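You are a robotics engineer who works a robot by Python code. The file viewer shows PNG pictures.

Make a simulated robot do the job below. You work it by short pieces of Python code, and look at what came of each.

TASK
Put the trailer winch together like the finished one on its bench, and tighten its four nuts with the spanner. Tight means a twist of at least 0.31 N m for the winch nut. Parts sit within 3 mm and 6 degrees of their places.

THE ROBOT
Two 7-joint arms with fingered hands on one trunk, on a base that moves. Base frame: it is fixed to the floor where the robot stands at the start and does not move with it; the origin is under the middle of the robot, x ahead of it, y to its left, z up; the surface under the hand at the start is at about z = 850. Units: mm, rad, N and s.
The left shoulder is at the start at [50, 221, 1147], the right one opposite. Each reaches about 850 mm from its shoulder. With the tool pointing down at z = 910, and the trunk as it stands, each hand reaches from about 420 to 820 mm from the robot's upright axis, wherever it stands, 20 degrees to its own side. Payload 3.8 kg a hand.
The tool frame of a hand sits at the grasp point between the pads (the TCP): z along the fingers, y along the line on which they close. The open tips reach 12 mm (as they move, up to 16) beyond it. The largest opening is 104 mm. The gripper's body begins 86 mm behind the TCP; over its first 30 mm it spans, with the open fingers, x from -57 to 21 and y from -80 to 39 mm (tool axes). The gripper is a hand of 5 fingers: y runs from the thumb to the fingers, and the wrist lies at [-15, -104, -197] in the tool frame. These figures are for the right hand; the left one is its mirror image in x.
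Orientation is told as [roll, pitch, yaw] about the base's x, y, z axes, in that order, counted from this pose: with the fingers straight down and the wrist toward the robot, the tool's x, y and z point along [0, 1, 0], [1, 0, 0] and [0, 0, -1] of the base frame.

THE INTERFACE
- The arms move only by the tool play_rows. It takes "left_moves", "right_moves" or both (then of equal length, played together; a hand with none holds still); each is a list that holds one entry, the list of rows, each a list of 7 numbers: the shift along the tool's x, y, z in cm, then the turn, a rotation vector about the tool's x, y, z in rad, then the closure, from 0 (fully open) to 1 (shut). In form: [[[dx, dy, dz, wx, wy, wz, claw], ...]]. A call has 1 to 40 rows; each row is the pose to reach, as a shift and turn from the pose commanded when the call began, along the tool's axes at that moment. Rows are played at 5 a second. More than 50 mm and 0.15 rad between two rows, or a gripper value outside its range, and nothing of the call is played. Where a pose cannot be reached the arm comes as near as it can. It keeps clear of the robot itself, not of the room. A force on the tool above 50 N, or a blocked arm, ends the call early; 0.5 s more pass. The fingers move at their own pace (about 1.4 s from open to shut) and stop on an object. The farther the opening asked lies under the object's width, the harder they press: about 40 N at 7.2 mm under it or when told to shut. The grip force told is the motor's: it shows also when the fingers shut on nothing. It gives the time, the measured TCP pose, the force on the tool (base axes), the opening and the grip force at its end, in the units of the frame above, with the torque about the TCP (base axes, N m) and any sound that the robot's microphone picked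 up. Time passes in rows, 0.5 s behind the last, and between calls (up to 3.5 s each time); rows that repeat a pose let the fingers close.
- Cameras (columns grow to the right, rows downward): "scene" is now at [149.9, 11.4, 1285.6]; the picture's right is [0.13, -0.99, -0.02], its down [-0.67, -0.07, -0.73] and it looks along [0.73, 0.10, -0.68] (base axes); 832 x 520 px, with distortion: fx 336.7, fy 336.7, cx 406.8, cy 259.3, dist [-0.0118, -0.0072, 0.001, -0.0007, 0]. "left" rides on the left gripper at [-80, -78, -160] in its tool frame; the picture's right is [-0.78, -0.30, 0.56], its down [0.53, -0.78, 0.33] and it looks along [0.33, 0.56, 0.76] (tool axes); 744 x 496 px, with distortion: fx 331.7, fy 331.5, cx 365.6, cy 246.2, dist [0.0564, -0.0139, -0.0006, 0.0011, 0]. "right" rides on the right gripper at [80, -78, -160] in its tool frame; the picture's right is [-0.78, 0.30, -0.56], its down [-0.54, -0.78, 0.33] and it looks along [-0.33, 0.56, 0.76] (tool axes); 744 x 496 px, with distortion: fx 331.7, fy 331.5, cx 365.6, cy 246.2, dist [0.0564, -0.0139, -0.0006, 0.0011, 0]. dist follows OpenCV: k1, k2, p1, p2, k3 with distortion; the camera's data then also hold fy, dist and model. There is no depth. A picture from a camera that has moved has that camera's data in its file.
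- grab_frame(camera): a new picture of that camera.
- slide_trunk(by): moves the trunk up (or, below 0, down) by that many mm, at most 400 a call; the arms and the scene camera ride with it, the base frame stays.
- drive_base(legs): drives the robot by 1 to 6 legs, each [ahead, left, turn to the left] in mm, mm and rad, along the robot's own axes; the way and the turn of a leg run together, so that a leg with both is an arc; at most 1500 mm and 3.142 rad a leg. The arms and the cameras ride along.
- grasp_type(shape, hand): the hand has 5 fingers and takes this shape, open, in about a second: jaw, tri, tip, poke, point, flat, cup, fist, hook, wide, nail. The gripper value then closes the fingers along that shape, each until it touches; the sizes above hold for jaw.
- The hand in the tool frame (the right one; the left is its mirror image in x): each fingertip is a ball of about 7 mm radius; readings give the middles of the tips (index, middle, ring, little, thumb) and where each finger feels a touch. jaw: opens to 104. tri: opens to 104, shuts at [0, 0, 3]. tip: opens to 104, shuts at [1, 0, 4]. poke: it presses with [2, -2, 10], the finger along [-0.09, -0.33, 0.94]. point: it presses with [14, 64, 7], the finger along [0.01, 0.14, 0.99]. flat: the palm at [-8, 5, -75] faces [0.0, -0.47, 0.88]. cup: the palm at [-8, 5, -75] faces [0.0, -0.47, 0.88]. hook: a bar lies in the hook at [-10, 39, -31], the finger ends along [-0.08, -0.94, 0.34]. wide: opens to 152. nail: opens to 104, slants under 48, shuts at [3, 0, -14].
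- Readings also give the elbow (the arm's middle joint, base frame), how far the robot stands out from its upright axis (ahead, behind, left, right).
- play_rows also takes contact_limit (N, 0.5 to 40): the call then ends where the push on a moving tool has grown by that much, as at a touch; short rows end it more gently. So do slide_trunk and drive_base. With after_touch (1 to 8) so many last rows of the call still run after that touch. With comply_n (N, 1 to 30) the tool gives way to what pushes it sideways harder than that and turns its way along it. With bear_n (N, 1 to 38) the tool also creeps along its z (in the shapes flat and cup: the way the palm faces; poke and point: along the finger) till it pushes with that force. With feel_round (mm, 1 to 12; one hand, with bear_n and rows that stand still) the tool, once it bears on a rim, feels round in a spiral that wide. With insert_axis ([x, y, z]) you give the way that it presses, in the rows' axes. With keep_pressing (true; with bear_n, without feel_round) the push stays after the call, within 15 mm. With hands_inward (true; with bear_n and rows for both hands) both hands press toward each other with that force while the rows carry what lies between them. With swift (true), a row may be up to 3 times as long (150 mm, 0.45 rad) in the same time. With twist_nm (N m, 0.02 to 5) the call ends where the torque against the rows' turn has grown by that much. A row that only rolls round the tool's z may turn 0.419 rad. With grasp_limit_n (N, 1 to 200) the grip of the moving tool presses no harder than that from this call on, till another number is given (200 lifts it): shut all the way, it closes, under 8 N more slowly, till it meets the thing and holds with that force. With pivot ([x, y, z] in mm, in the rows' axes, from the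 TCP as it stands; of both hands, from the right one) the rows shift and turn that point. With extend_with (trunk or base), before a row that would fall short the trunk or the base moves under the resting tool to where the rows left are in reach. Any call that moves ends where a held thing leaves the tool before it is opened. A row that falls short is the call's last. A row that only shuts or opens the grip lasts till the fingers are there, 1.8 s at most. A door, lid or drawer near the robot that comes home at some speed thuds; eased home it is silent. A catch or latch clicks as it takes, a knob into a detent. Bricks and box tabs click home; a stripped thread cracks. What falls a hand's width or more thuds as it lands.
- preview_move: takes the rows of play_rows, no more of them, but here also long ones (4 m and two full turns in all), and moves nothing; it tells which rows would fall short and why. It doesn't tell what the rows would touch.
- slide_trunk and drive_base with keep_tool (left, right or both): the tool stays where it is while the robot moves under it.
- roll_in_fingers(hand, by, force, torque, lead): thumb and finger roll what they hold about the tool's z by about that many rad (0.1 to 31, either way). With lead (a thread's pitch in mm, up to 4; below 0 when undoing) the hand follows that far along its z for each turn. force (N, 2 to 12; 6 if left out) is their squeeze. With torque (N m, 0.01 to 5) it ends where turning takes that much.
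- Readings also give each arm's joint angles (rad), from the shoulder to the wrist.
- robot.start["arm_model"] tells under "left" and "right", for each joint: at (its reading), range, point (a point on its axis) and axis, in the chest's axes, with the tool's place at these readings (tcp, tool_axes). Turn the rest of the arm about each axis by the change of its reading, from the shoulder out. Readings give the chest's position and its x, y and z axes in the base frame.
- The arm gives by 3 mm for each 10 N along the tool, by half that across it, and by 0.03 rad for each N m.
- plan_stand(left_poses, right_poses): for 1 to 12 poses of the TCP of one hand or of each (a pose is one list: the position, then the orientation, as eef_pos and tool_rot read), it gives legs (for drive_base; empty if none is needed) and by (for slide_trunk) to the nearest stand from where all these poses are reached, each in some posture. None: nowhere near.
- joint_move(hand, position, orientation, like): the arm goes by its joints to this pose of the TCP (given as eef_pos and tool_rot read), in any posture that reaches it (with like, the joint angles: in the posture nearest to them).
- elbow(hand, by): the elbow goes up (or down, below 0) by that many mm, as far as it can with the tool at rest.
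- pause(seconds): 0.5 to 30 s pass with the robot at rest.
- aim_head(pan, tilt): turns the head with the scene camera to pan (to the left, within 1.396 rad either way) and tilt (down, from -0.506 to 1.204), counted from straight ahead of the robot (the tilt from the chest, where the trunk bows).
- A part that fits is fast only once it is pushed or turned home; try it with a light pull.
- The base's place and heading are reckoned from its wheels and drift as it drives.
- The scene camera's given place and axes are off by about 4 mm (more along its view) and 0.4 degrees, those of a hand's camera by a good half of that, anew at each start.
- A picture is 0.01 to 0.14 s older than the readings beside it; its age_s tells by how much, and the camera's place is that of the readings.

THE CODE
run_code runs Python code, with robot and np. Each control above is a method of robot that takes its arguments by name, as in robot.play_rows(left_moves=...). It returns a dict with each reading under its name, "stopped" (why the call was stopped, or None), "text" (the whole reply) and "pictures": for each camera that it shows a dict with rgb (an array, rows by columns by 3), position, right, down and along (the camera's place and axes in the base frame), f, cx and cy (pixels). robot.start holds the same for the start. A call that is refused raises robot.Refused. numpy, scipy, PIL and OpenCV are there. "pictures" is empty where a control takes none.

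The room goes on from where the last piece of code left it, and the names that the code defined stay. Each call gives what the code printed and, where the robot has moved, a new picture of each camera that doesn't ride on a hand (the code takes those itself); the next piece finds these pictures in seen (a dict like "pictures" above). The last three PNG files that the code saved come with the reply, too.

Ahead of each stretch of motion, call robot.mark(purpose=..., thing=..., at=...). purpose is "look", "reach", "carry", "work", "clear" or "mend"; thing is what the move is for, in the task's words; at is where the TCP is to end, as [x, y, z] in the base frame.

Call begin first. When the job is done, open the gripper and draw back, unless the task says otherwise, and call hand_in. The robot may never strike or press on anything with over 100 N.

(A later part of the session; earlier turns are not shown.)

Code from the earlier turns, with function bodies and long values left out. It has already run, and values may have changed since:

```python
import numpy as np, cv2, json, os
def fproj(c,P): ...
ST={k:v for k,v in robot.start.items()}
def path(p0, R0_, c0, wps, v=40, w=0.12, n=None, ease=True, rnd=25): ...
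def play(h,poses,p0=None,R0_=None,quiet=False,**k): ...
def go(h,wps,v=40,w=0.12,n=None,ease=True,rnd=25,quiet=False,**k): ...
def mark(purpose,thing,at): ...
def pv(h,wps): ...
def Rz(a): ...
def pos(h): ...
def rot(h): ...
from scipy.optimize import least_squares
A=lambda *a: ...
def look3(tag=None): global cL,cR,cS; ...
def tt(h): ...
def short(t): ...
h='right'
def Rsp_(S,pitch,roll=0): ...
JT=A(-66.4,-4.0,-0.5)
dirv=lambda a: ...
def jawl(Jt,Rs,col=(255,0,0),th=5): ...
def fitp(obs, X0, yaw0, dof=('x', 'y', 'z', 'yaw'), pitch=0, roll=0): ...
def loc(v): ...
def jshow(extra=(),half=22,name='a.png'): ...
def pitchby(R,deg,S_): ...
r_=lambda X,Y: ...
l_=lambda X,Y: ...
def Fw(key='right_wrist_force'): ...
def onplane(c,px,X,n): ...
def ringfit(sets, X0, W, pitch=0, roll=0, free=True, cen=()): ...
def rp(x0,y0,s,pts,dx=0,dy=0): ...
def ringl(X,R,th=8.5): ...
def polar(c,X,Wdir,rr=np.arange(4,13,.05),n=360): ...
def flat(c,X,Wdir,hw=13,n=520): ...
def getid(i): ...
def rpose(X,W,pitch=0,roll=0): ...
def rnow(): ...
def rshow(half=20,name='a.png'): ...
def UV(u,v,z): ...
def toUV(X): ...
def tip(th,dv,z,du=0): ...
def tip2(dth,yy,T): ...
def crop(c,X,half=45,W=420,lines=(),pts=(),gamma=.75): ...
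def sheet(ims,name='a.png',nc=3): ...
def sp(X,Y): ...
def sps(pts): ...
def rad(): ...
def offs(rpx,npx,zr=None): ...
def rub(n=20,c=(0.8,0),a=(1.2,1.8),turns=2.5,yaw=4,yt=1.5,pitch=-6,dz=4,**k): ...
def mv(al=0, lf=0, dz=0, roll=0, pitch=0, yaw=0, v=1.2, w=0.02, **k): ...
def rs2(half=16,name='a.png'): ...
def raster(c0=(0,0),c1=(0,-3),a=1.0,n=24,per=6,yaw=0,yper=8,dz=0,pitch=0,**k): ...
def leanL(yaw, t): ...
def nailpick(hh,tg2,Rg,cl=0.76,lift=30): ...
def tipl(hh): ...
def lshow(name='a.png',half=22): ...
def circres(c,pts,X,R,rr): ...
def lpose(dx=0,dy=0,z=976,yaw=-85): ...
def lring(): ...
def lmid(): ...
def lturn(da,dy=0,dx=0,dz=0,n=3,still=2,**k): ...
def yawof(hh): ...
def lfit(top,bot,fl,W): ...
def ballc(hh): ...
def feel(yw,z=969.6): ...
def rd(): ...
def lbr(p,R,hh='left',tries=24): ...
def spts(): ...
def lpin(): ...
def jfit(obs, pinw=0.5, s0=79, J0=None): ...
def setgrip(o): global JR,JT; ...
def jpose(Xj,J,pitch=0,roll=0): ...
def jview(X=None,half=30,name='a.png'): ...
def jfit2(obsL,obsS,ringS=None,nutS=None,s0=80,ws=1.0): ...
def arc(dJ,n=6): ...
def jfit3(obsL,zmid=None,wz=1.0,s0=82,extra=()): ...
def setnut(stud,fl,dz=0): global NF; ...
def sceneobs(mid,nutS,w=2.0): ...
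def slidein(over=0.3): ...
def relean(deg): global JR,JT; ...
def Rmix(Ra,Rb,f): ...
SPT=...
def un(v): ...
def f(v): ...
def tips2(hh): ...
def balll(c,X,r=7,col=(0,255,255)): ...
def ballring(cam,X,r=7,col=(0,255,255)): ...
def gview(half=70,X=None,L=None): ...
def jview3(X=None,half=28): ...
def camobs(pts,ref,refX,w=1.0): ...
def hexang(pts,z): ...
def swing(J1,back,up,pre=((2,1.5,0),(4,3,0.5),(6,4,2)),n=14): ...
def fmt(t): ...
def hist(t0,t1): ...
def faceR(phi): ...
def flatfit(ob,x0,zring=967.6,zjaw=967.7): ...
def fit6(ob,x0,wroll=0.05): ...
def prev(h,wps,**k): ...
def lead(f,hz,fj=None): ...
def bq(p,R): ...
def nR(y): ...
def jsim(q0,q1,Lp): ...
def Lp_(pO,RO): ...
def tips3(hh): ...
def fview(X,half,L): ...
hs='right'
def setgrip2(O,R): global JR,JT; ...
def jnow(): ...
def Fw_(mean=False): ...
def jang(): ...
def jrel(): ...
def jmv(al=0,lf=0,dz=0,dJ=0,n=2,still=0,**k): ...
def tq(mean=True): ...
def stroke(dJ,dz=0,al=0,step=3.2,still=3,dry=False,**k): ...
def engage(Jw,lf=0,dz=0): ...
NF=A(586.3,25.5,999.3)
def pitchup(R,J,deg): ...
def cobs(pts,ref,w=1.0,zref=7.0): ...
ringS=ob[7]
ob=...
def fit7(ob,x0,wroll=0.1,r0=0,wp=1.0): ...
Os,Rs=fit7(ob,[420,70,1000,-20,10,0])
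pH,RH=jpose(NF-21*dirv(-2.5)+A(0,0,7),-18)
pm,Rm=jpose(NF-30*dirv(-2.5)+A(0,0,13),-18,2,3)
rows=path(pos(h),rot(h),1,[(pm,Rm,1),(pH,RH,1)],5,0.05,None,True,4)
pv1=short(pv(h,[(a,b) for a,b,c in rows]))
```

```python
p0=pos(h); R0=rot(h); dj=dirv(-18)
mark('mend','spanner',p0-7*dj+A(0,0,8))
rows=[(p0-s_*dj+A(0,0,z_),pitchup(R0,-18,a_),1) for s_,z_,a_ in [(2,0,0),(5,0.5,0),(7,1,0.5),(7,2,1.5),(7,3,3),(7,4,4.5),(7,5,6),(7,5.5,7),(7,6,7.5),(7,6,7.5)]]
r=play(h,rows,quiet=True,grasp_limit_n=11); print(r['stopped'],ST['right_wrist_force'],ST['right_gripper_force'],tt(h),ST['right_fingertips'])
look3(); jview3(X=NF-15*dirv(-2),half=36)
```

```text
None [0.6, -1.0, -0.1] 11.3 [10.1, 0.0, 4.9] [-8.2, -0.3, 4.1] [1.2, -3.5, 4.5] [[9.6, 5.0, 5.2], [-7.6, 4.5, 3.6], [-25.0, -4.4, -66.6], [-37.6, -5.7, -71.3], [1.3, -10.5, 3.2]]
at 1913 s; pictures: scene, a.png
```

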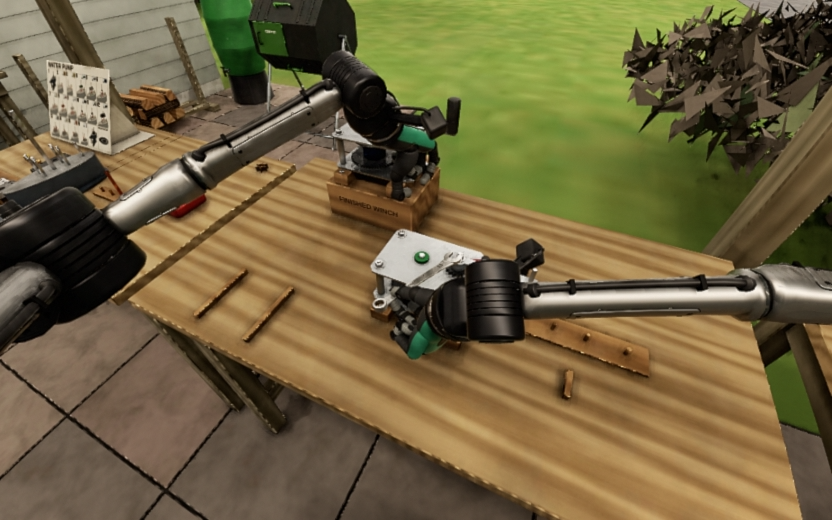

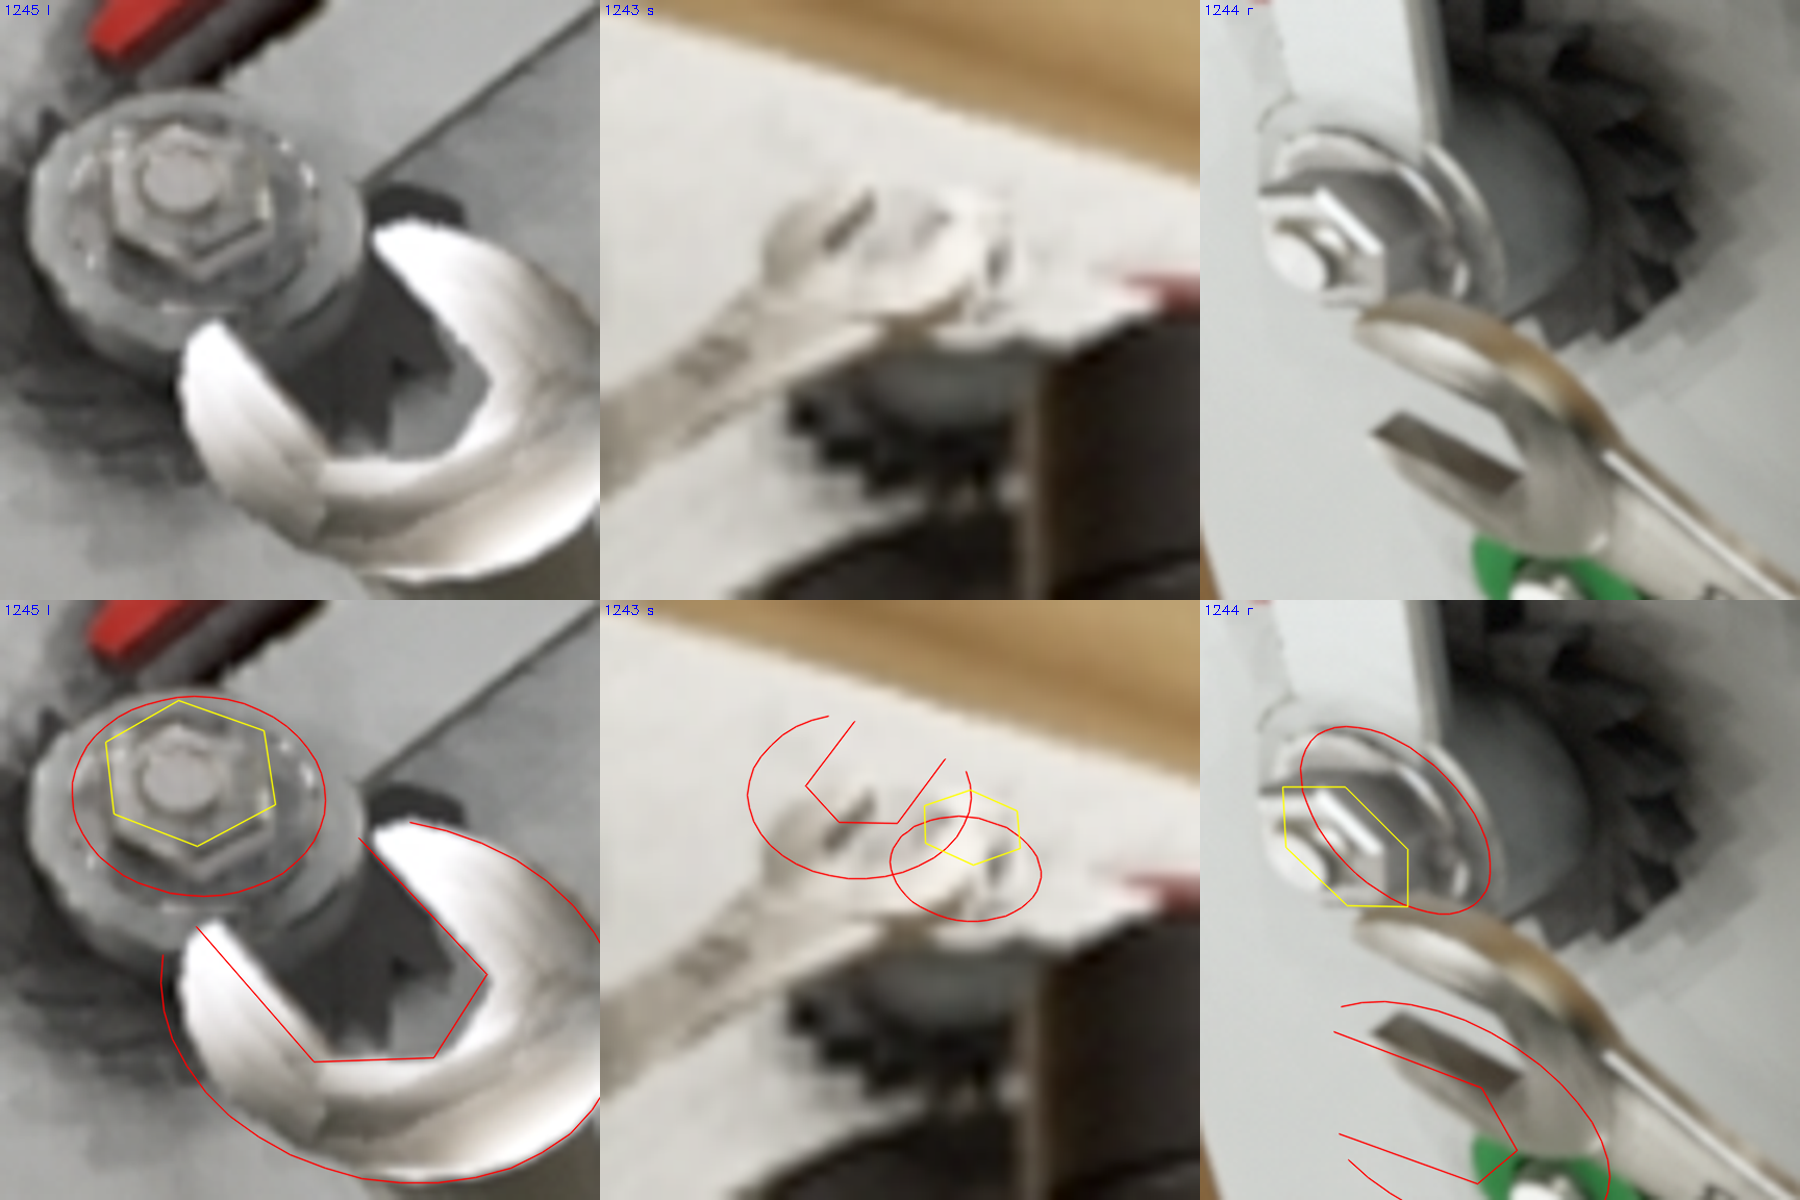

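```python
ob=cobs([(217,320,'tipL'),(332,462,'inL'),(450,457,'throat'),(492,385,'inR'),(373,238,'tipR')],(180,180))+cobs([(1357,335,'tipR'),(1497,413,'inR'),(1522,475,'throat'),(1495,497,'inL'),(1370,434,'tipL')],(1298,262),0.6)
Os,Rs=fit7(ob,[420,70,1000,-20,5,0],wroll=0.05); setgrip2(Os,Rs); print(JT,JR.round(2),jrel())
look3(); jview3(X=NF-15*dirv(-2),half=36)
```

```text
left off [-0.7  3. ]
right off [-5.5  0.6]
J pitch roll [-19.5   1.9  -7.7] res [ 0.6  1.1 -0.7 -1.1 -1.2 -1.   0.6 -2.   0.8  0.9  1.   1.3 -0.3 -0.2  0.9 -0.2 -0.1  0.4  0.3  0.7 -0.4 -0.4 -0.1  0.1] jaw [ 560.8   26.8 1016.8] pin [30.5 -0.2 -4.1]
[122.59   2.61  -3.17] [[ 1.    0.08  0.02]
 [ 0.04 -0.16 -0.99]
 [-0.08  0.98 -0.16]] J -19.5 jaw-nut(al,lf,up) [-25.5  -0.5  17.5] F(al,lf,up) [ 0.7 -1.  -0.1]
at 1913 s; pictures: a.png
```

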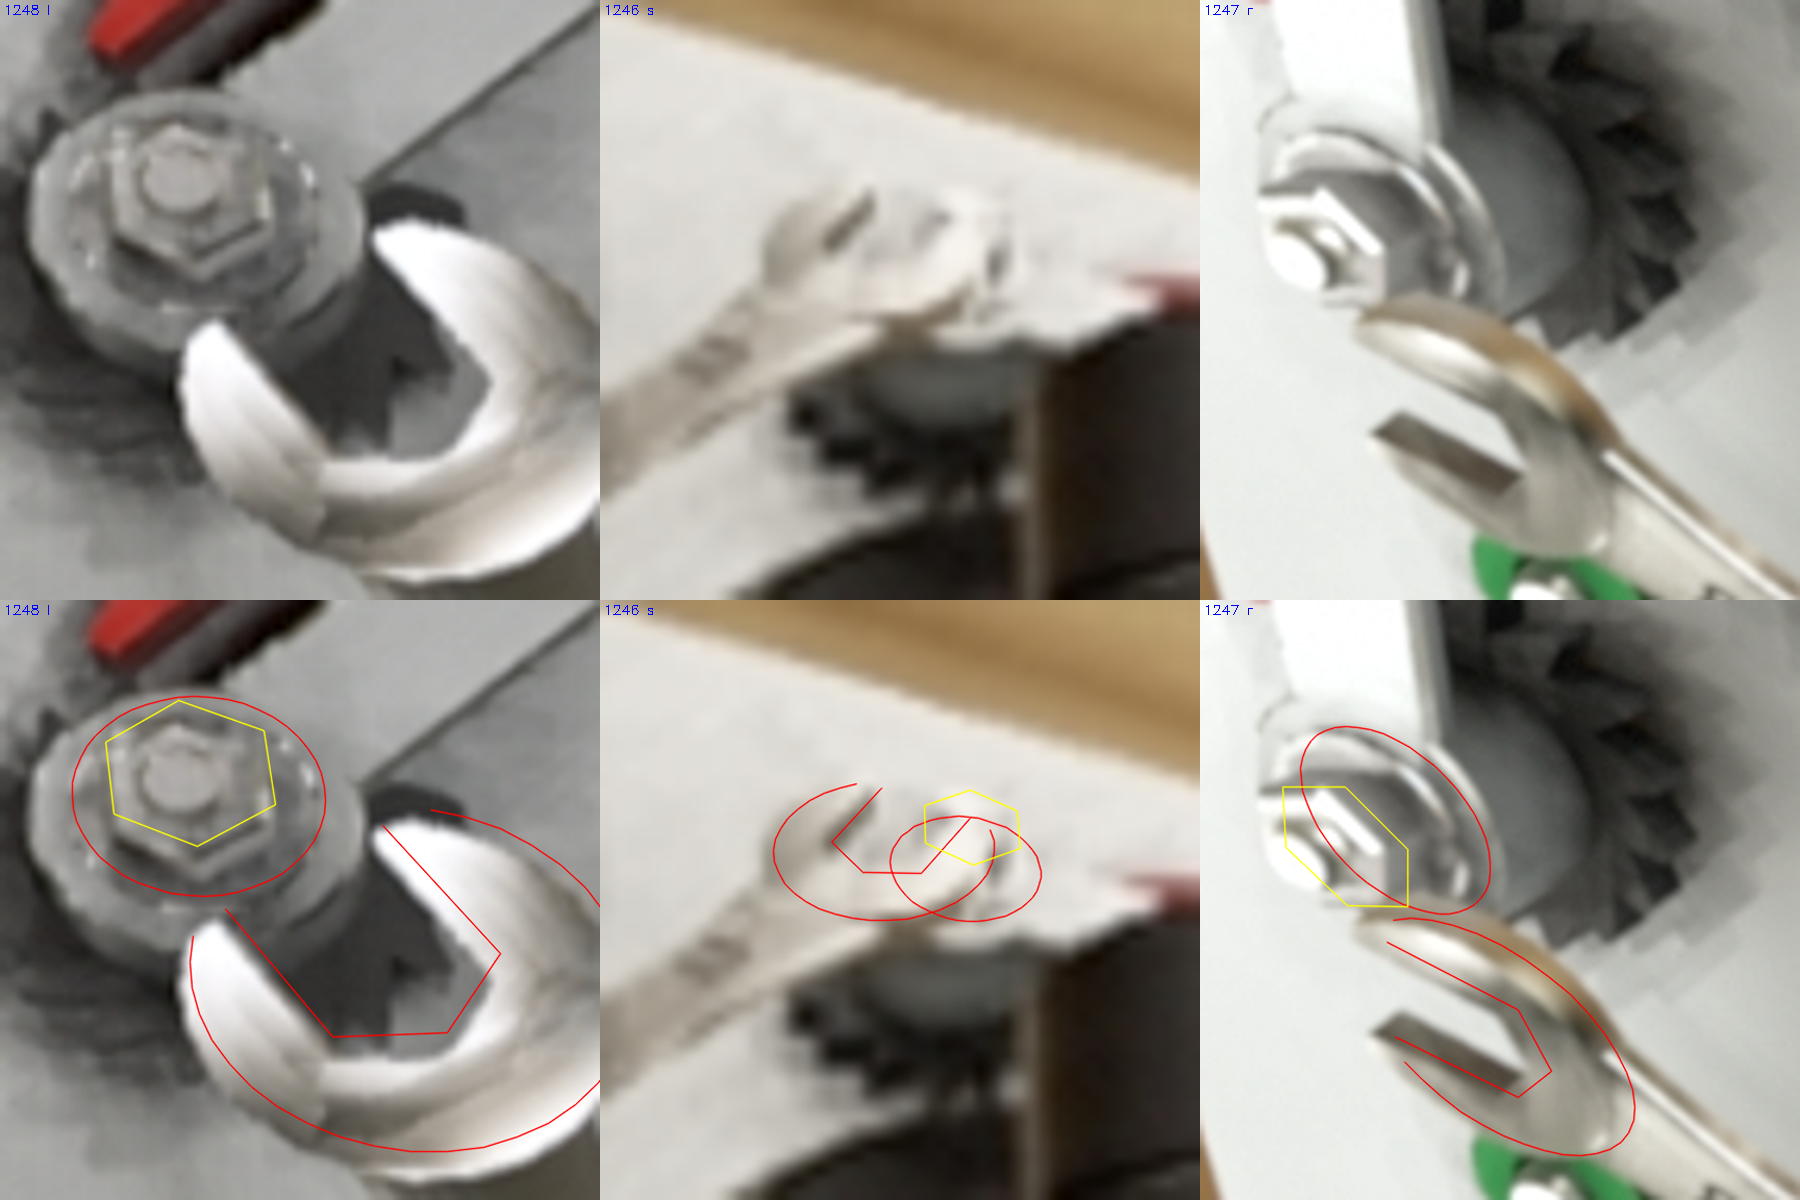

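```python
dj=dirv(-2.5)
w1=jpose(NF-18*dj+A(0,0,11),-18,0.8,-3); w2=jpose(NF-14.5*dj+A(0,0,3),-18,0,-1.5)
mark('work','winch nut',jpose(NF,-18)[0])
r=go(h,[(*w1,1),(*w2,1)],v=3.5,w=0.03,rnd=3,quiet=True); print(r['stopped'],jrel(),tt(h))
look3(); jview3(half=24)
```

```text
None J -18.2 jaw-nut(al,lf,up) [-14.2  -1.8   3.1] F(al,lf,up) [-0.5 -0.1 -1.3] [10.0, -0.1, 3.8] [-8.4, -0.2, 4.4] [1.3, -4.0, 4.3]
at 1915 s; pictures: scene, a.png
```

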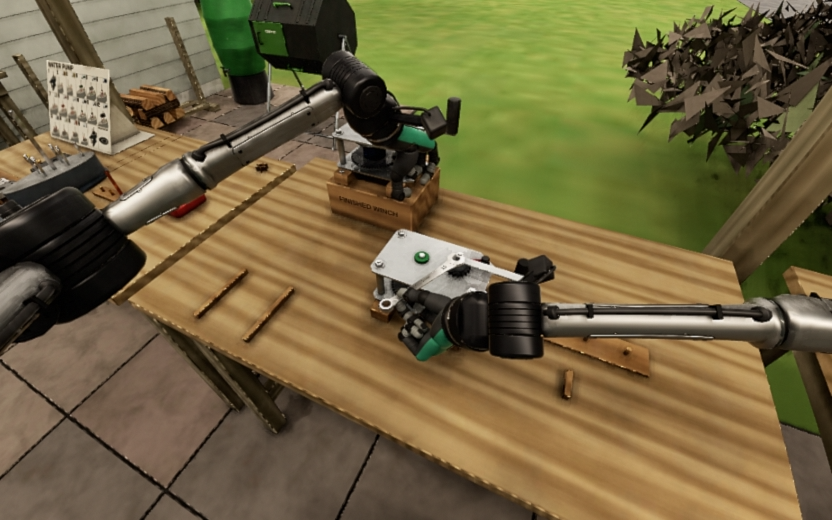

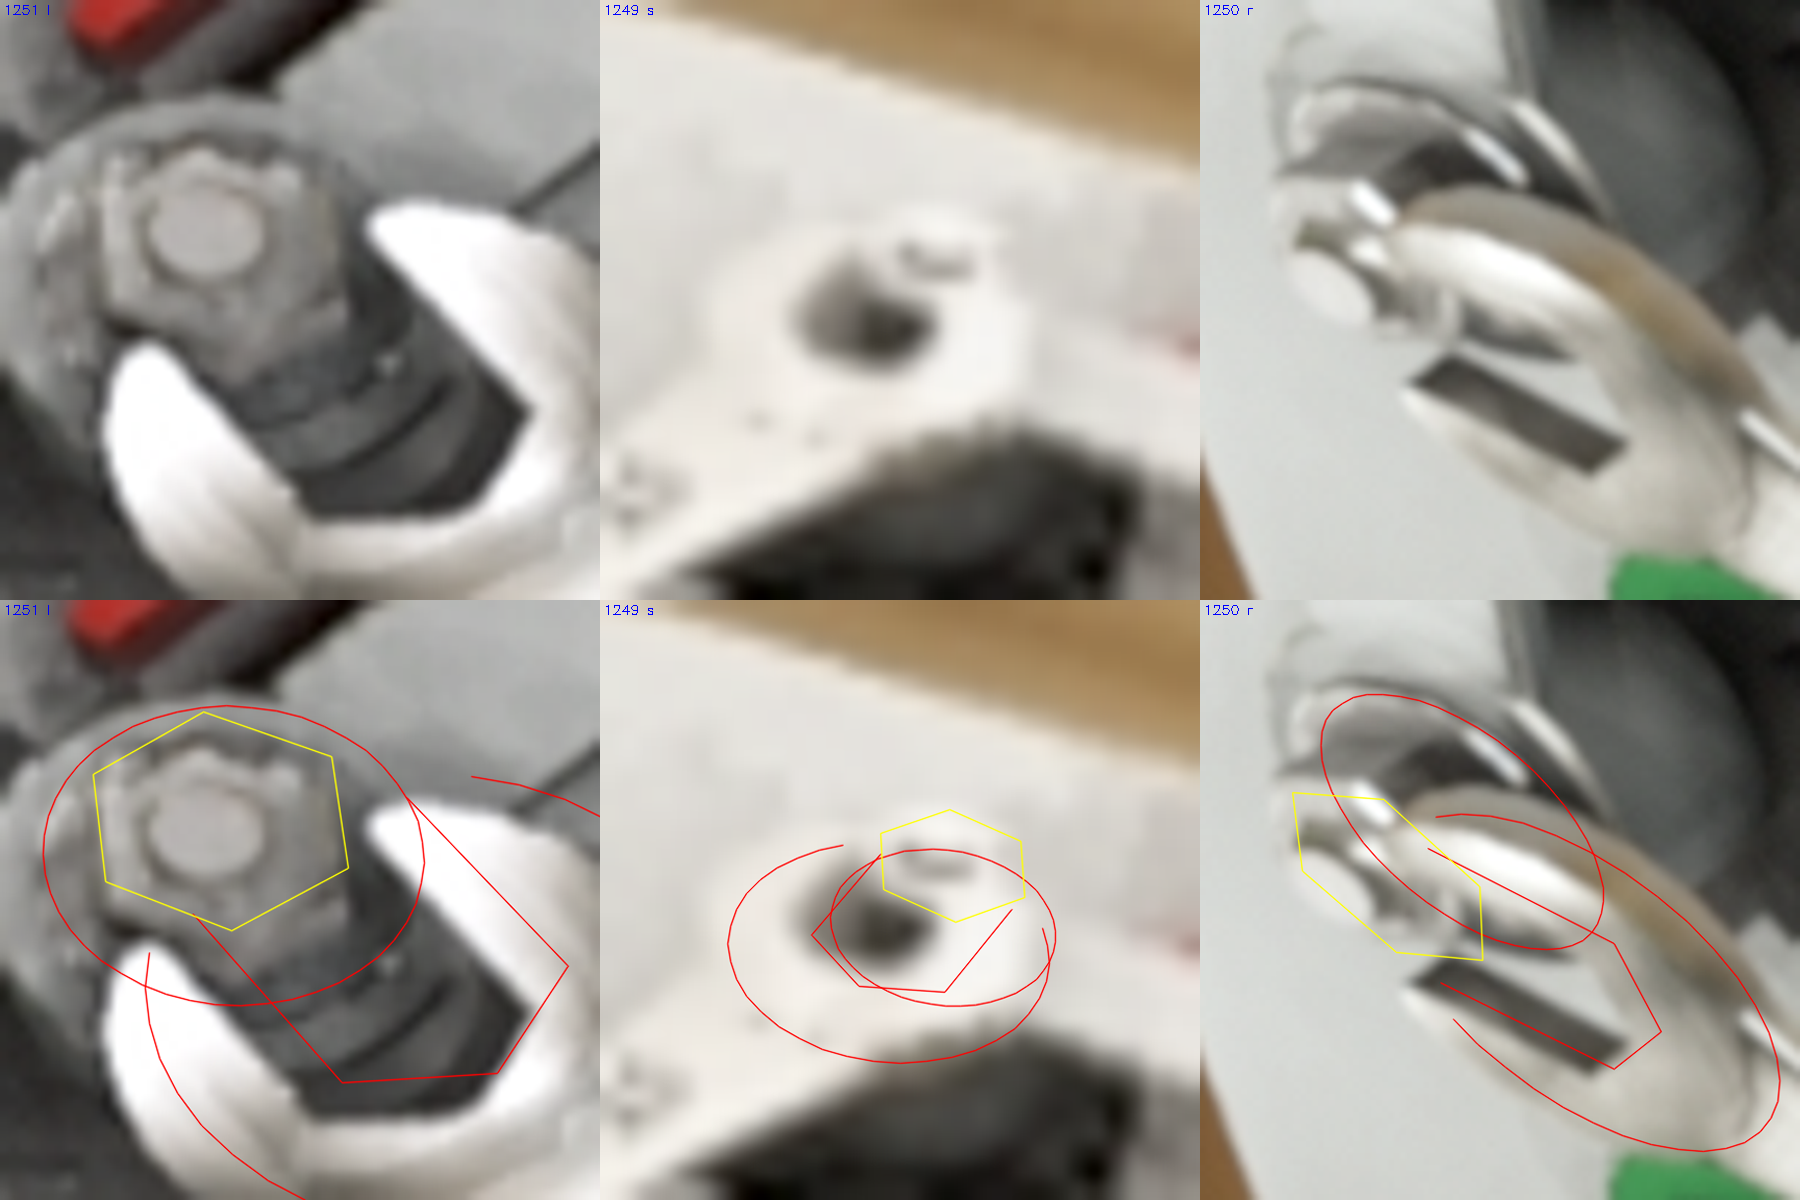

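```python
ob=cobs([(155,345,'tipL'),(312,520,'inL'),(478,508,'throat'),(533,412,'inR'),(368,225,'tipR')],(206,232))+cobs([(1392,250,'tipR'),(1582,355,'inR'),(1630,445,'throat'),(1592,476,'inL'),(1405,388,'tipL')],(1330,288),0.6)
Os,Rs=fit7(ob,[420,70,1000,-20,0,0],wroll=0.05); setgrip2(Os,Rs); print(JT,jrel())
```

```text
left off [-0.6  3.1]
right off [-3.9 -2.7]
J pitch roll [-17.5   0.7  -1.4] res [ 0.7  0.8  0.1  0.1 -1.1  0.2  0.3 -1.1  0.5  0.9  0.1  0.8 -0.2 -0.5 -0.1 -0.8 -1.  -0.1  0.2  0.4 -0.1 -0.3 -0.1  0. ] jaw [ 572.1   25.9 1003.6] pin [30.9 -0.3 -4.2]
[122.33   1.12  -1.94] J -17.5 jaw-nut(al,lf,up) [-14.2  -0.1   4.3] F(al,lf,up) [-0.5 -0.1 -1.3]
at 1915 s; pictures: none, as the robot has not moved
```

```python
r=jmv(1.0,0,-4.6,n=3,contact_limit=4)
if not r['stopped']: r=jmv(12,0,0,n=9,contact_limit=4)
look3(); jview3(half=22)
```

```text
J -17.5 jaw-nut(al,lf,up) [-14.1   0.2   1. ] F(al,lf,up) [ 0.1  0.6 -0.7] mean None [8.2, -0.6, 4.1] [-8.2, 0.0, 3.8] [1.3, -3.9, 4.2] 
J -17.3 jaw-nut(al,lf,up) [-2.1  0.9  0.3] F(al,lf,up) [-0.4  0.1 -0.9] mean None [8.8, 0.7, 4.2] [-8.7, 0.9, 3.7] [-1.4, -3.5, 5.2]
at 1918 s; pictures: scene, a.png
```

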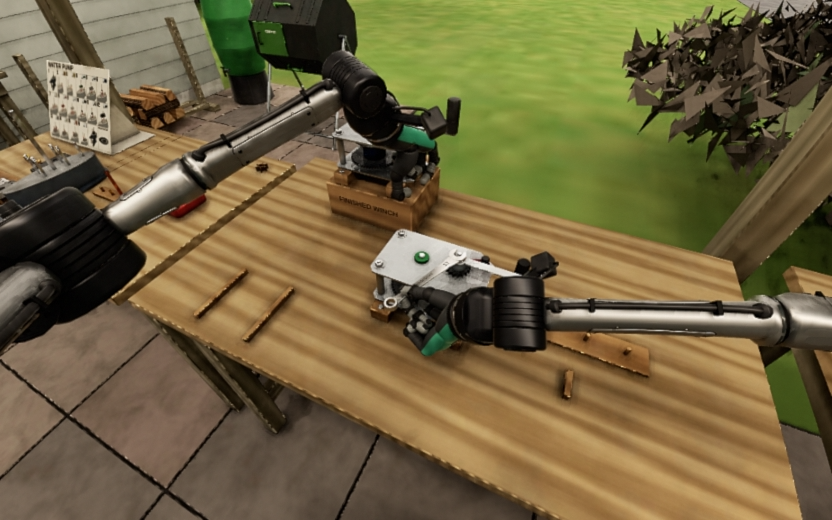

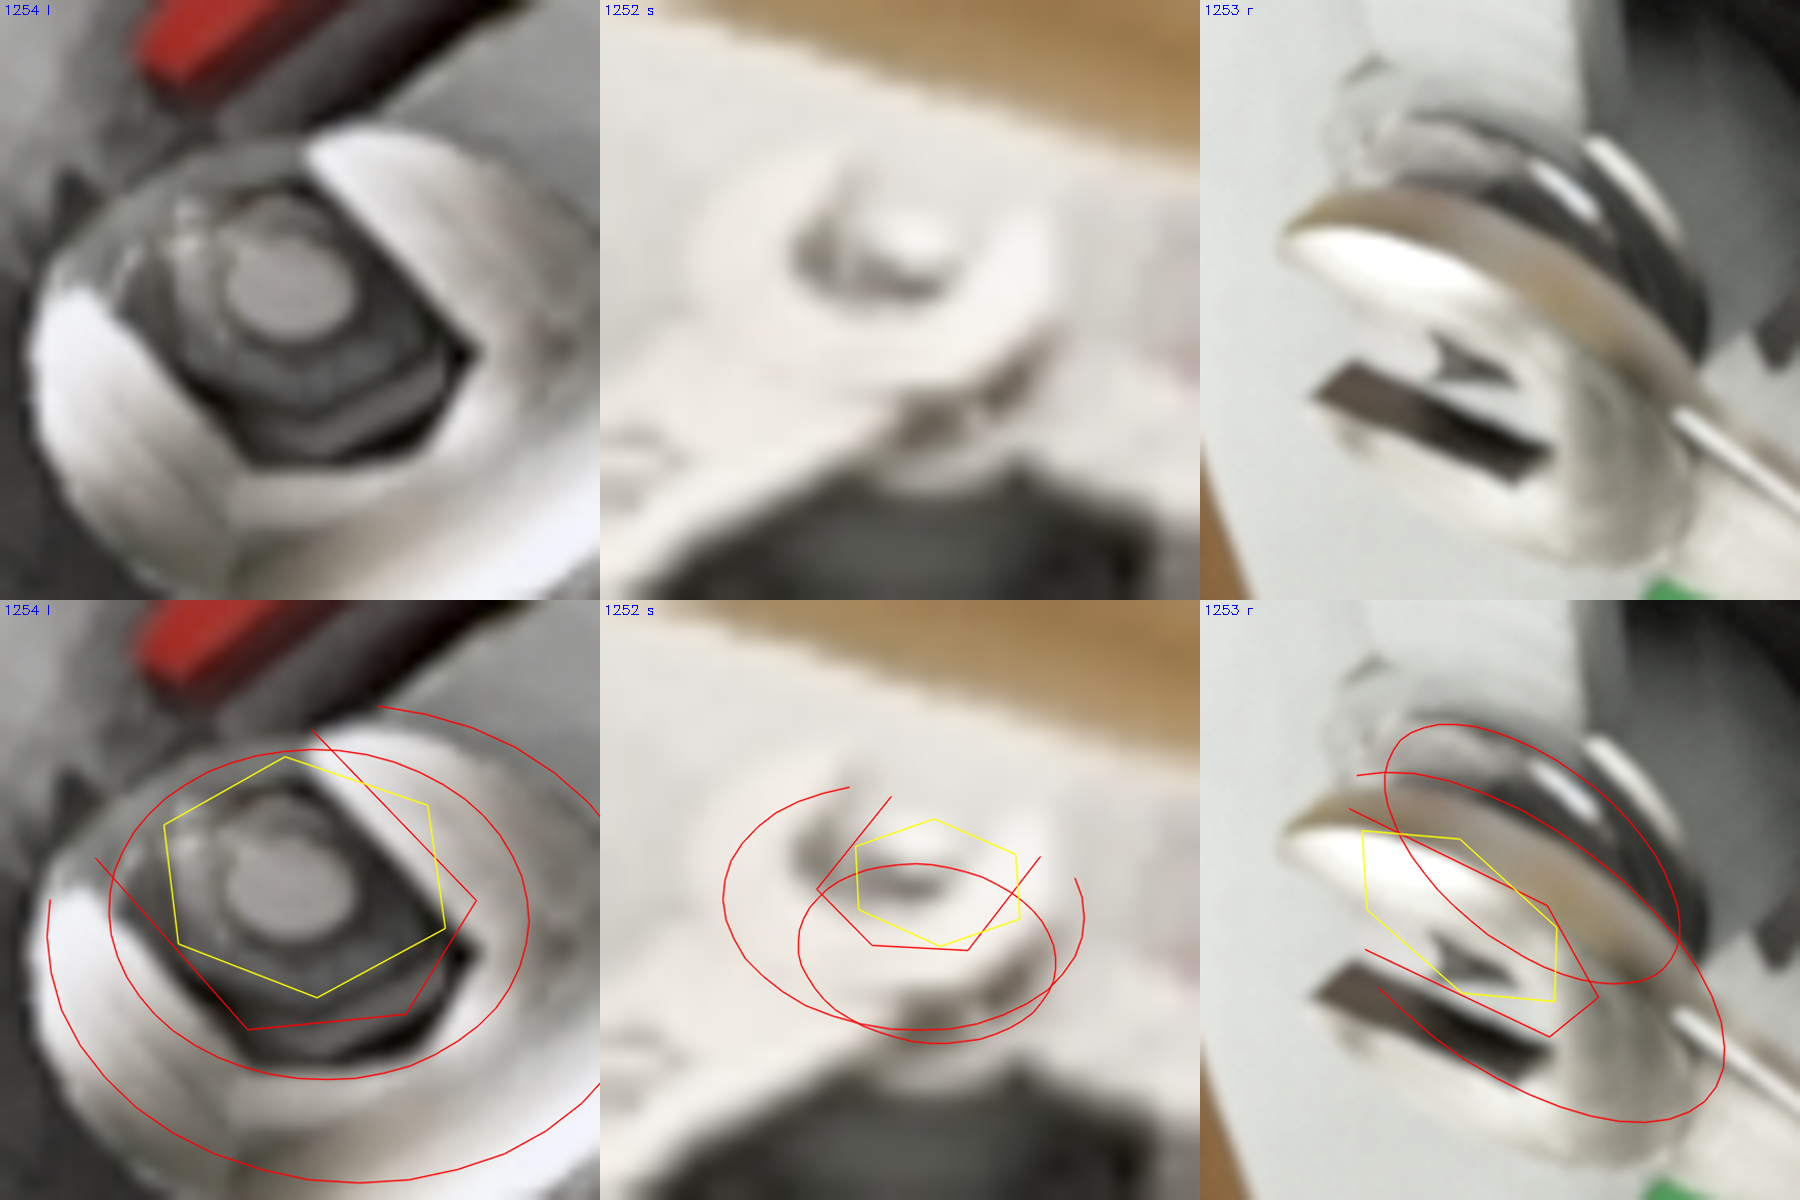

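```python
ob=cobs([(85,292,'tipL'),(255,468,'inL'),(418,457,'throat'),(482,352,'inR'),(305,152,'tipR')],(290,290))
cRr,qq=sp(1278,250); offR=A(-4.0,-2.0)
ob+=[(cRr,np.array(sp(x,y)[1])-offR,SPT[n],0.6) for x,y,n in [(1278,250,'tipR'),(1555,455,'throat'),(1513,490,'inL'),(1310,400,'tipL')]]
Os,Rs=fit7(ob,[420,70,1000,-20,0,0],wroll=0.05); setgrip2(Os,Rs); print(JT,jrel(),ST['right_fingertips'])
```

```text
left off [-0.5  3.2]
J pitch roll [-16.9   3.3  -1.7] res [ 0.6  0.2 -0.5  0.3 -0.7 -0.2  0.1 -1.4  0.7  0.8  1.   1.4 -0.1 -0.9 -0.9 -0.5 -0.1  0.2 -0.1 -0.1  0.2  0. ] jaw [ 582.4   27.  1005.3] pin [32.5  0.5 -4.3]
[120.59  -4.51  -2.91] J -16.9 jaw-nut(al,lf,up) [-3.9  1.4  6. ] F(al,lf,up) [-0.4  0.1 -0.9] [[8.8, 4.4, 5.3], [-9.3, 4.6, 3.9], [-25.0, -4.4, -66.6], [-37.6, -5.7, -71.3], [-0.9, -8.6, 3.8]]
at 1918 s; pictures: none, as the robot has not moved
```

```python
p0=pos(h); R0=rot(h); dj=dirv(-1.5); dl=dirv(88.5)
rows=[(p0+a_*dj+l_*dl+A(0,0,z_),pitchup(R0,-17,pt),1) for a_,l_,z_,pt in [(0,0,-0.5,-0.7),(-0.3,-0.3,-1,-1.6),(-0.8,-0.9,-1.2,-2.6),(-1.2,-1.5,-1.3,-3.3),(-1.5,-2.1,-1.3,-3.6),(-1.2,-1.7,-1.3,-3.6)]]
r=play(h,rows,quiet=True); print(r['stopped'],jrel(),tt(h))
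look3(); jview3(X=NF,half=22)
```

```text
None J -17.2 jaw-nut(al,lf,up) [-4.5 -0.9 -2.5] F(al,lf,up) [ 2.2  0.3 -0.2] [8.6, -0.9, 3.4] [-8.3, 0.5, 4.5] [0.9, -3.1, 3.8]
at 1920 s; pictures: scene, a.png
```

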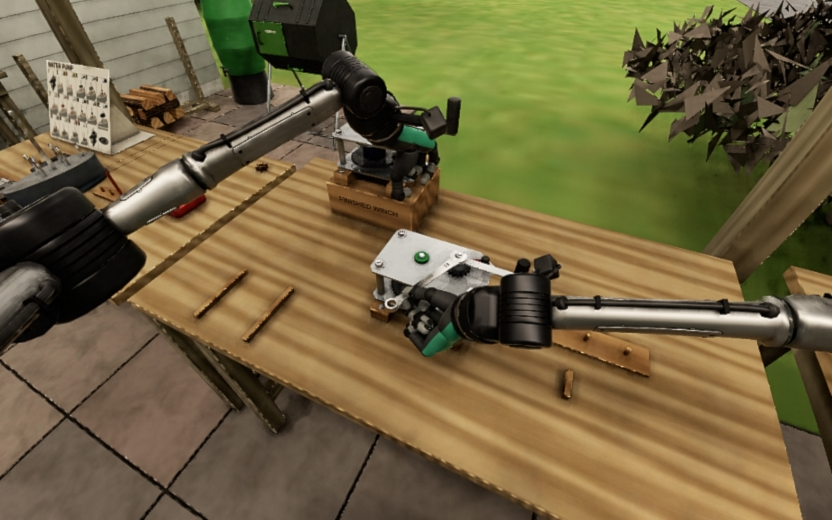

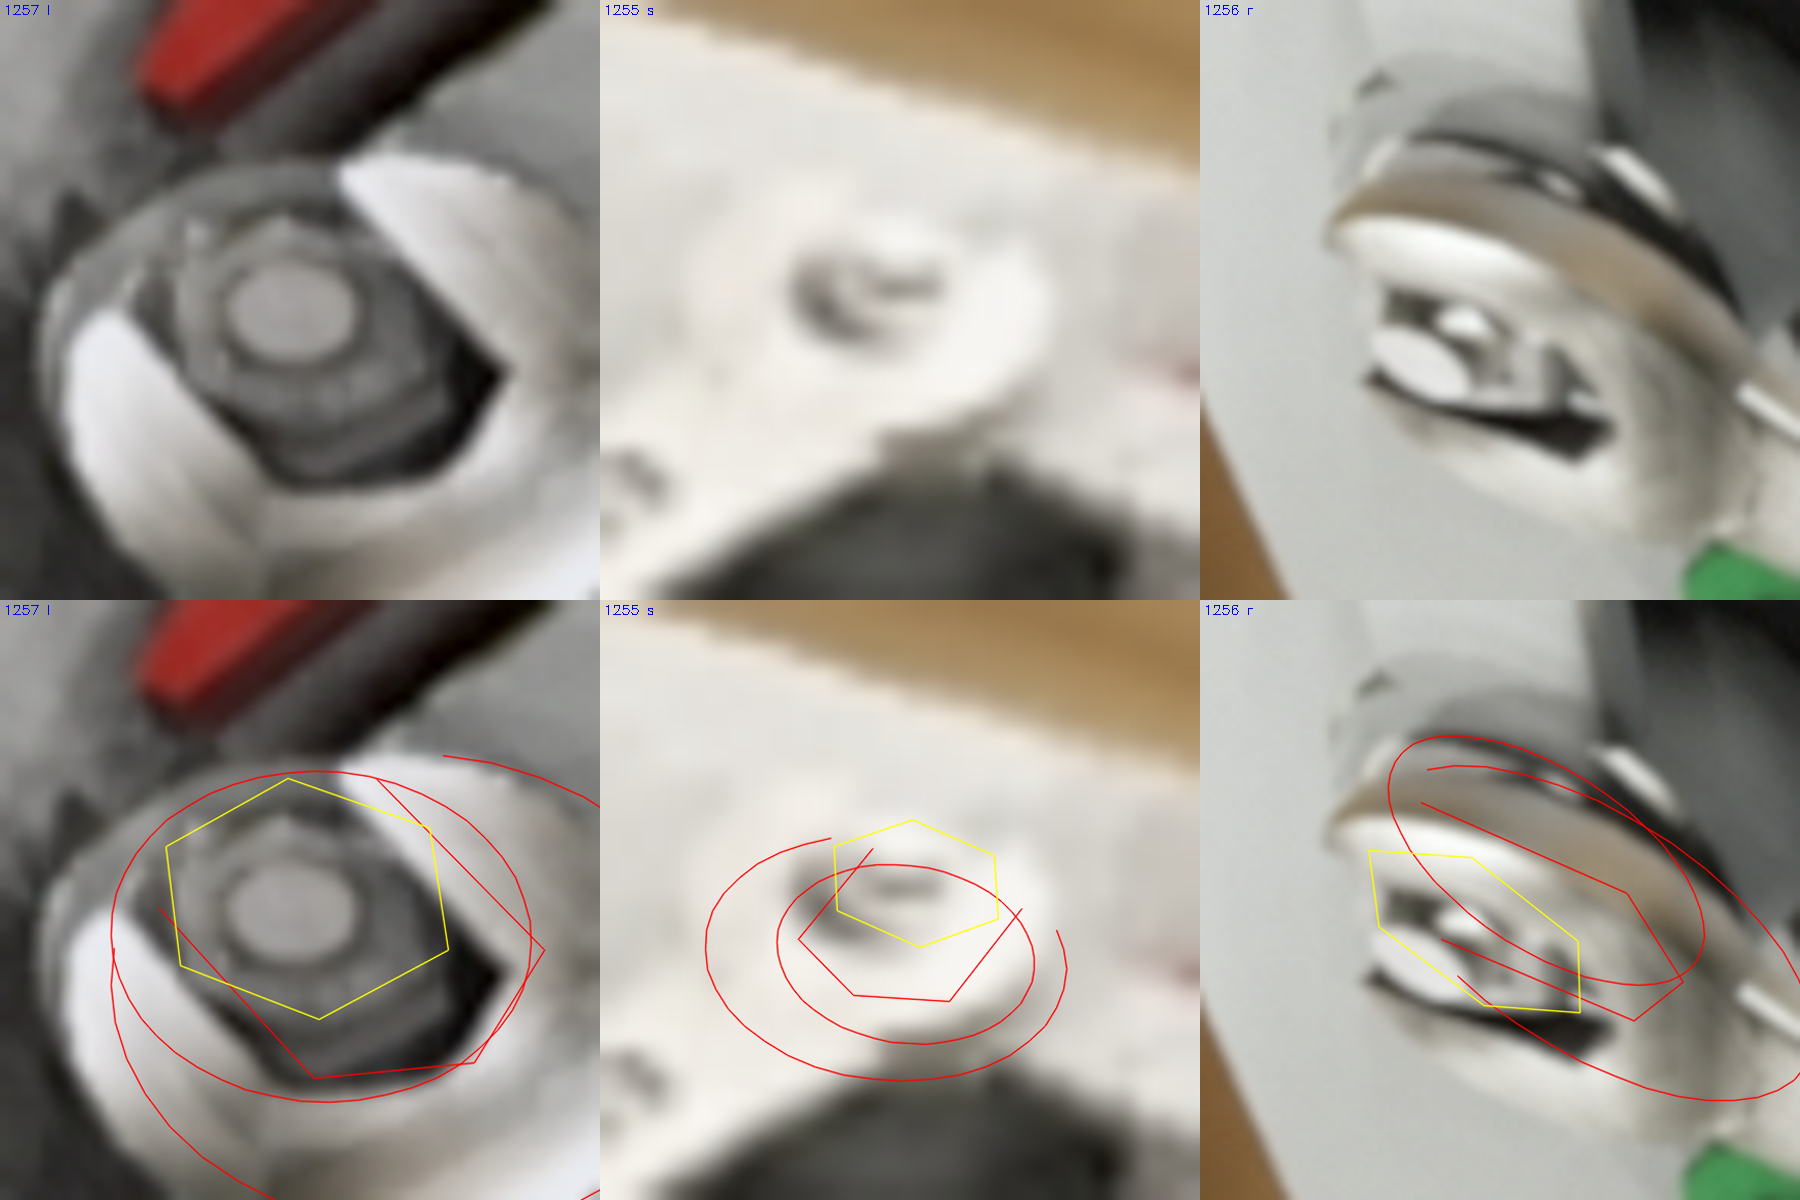

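```python
ob=cobs([(120,312,'tipL'),(288,490,'inL'),(442,478,'throat'),(512,372,'inR'),(340,178,'tipR')],(292,312))+cobs([(1326,238,'tipR'),(1618,430,'throat'),(1577,465,'inL'),(1362,382,'tipL')],(1418,362),0.6)
Os,Rs=fit7(ob,[420,70,1000,-20,0,0],wroll=0.05); setgrip2(Os,Rs); print(JT,jrel(),ST['right_fingertips'])
```

```text
left off [-0.5  3.2]
right off [-3.8 -0.9]
J pitch roll [-16.9   2.2  -1.8] res [ 0.4  0.6 -0.6  0.3  0.1 -0.1  0.2 -1.1  0.3  0.8  0.9  1.  -0.5 -0.8 -1.2 -0.4  0.   0.1 -0.1 -0.1 -0.   0.1] jaw [ 582.4   25.5 1001.8] pin [32.1 -0.  -4.2]
[120.85  -9.52  -2.9 ] J -16.9 jaw-nut(al,lf,up) [-3.9 -0.1  2.5] F(al,lf,up) [ 2.2  0.3 -0.2] [[8.4, 4.5, 3.7], [-9.3, 6.5, 3.5], [-25.0, -4.4, -66.6], [-37.6, -5.7, -71.3], [0.1, -10.3, 3.0]]
at 1920 s; pictures: none, as the robot has not moved
```

```python
p0=pos(h); R0=rot(h)
rows=[(p0+a_*dj+A(0,0,z_),pitchup(R0,-17,pt),1) for a_,z_,pt in [(0.8,0,-0.8),(1.8,0,-1.7),(2.8,0,-2.3),(3.6,0,-2.6)]]
r=play(h,rows,quiet=True); print(r['stopped'],jrel(),tt(h))
look3(); jview3(X=NF,half=22)
for dJ_ in (-45,-52,-58):
    Z=Rz(np.radians(dJ_)); p_=NF+Z@(pos(h)-NF); R_=Z@rot(h); print(dJ_,'PIP',toUV(p_+R_@A(10,40,-38)),'tip',toUV(p_+R_@A(-9,14,3)),toUV(p_+R_@A(9,22,-14)))
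```

```text
None J -16.7 jaw-nut(al,lf,up) [-1.1  1.3 -3.1] F(al,lf,up) [-0.7  0.4  0.8] [9.3, -1.1, 4.7] [-8.6, 1.2, 4.5] [0.0, -4.4, 4.1]
-45 PIP [-86.4  14.4 962.5] tip [-52.9  49.1 982.2] [-62.   25.6 976. ]
-52 PIP [-75.2  24.3 962.5] tip [-37.6  54.7 982.2] [-49.6  32.4 976. ]
-58 PIP [-64.7  31.7 962.5] tip [-24.1  57.9 982.2] [-38.4  37.  976. ]
at 1921 s; pictures: scene, a.png
```

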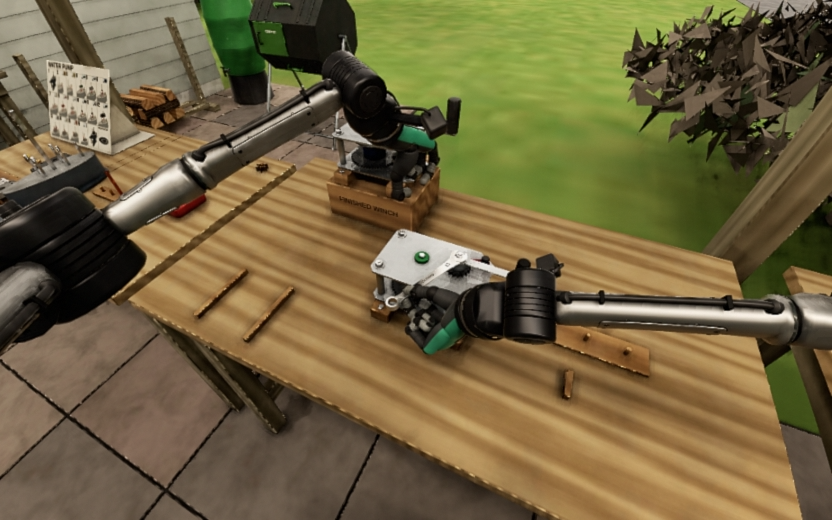

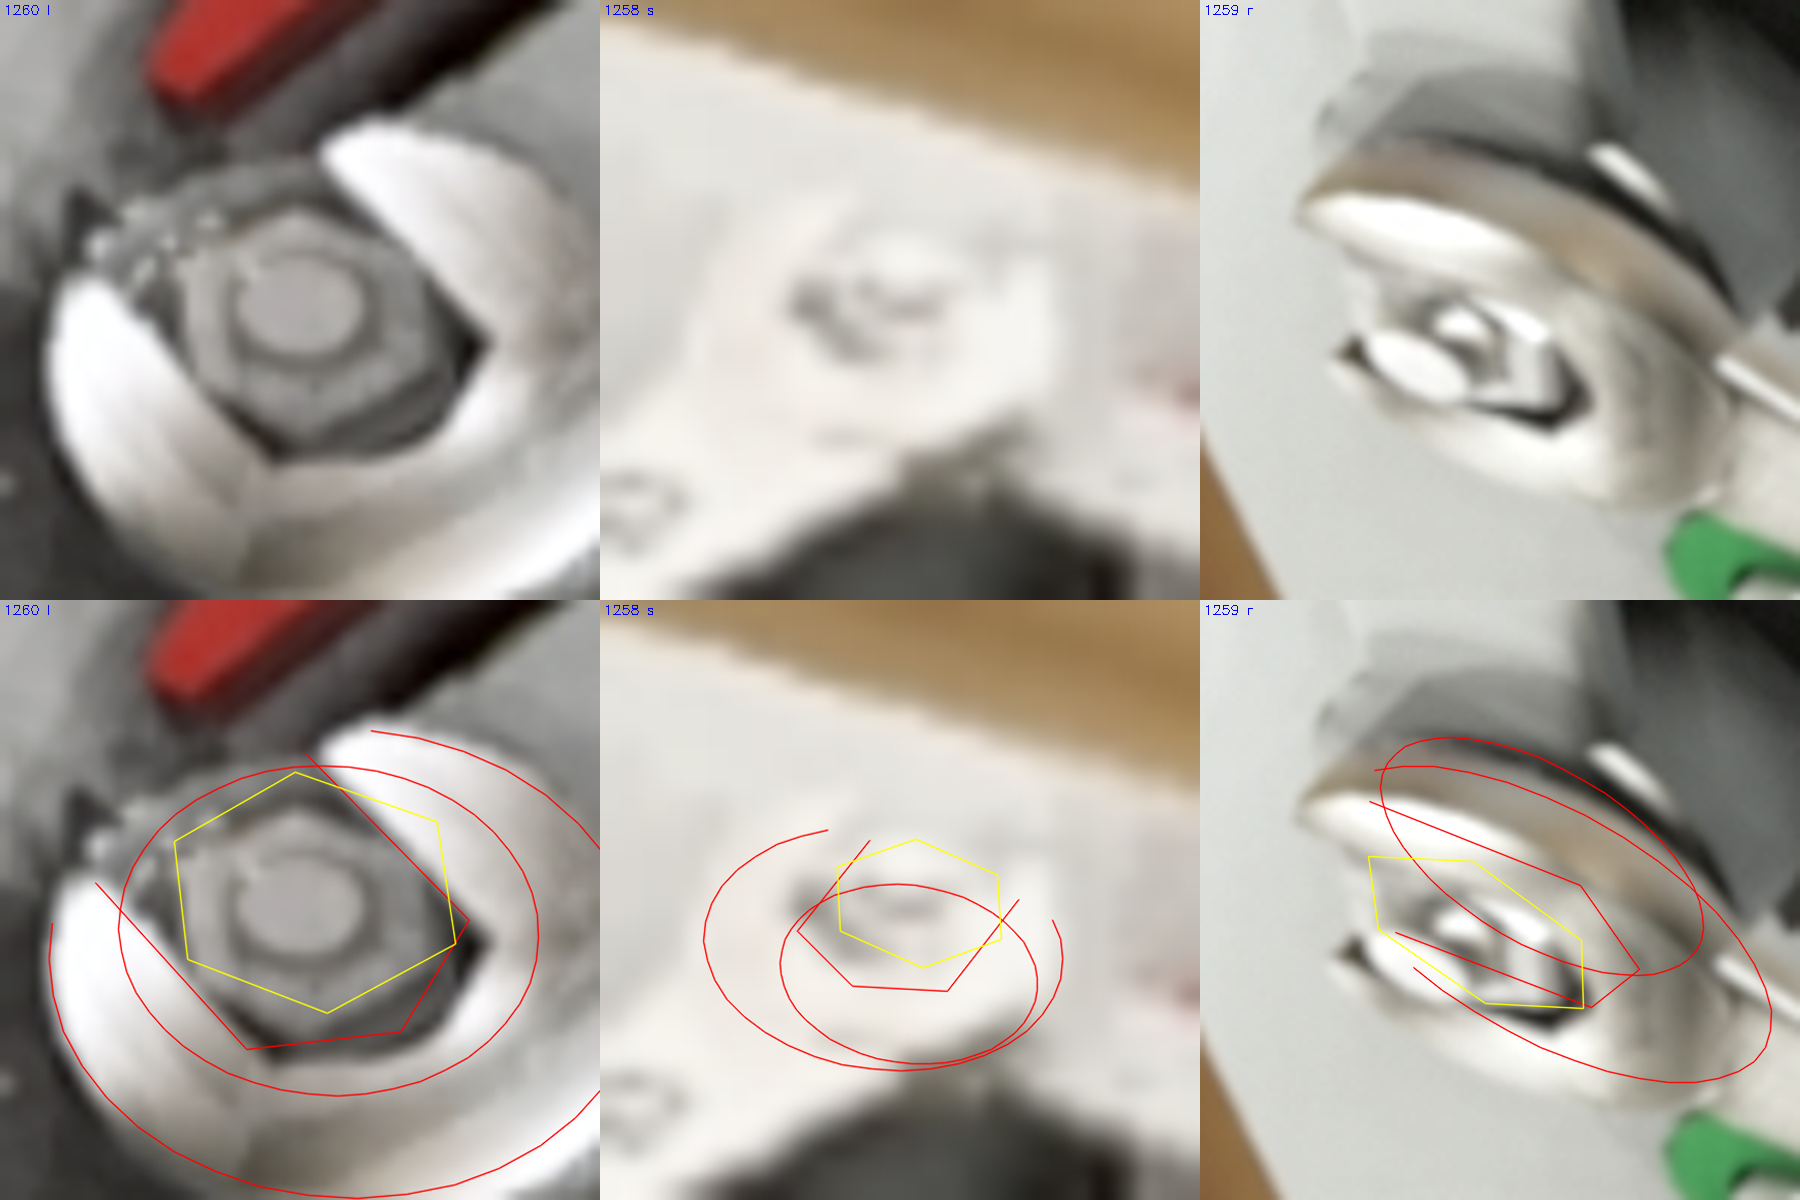

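```python
r=stroke(-50,dz=3,al=0.5,step=2.6,contact_limit=5.5)
look3(); jview3(X=NF,half=22); print(ST['right_mean force'],ST['right_wrist_torque'],ST['right_touch'])
```

```text
J -66.7 jaw-nut(al,lf,up) [-0.2 -0.1  1.1] F(al,lf,up) [-0.9 -2.6 -0.9] tq rxF 0.426 +T 0.436 [9.2, 0.1, 3.5] [-10.1, 1.3, 3.6] [-0.1, -4.3, 3.9] 
[-3.39, -1.08, -0.34] [0.01, -0.04, 0.01] [[9.2, 0.1, 3.5], [-10.1, 1.3, 3.6], None, None, [-0.1, -4.3, 3.9]]
at 1927 s; pictures: scene, a.png
```

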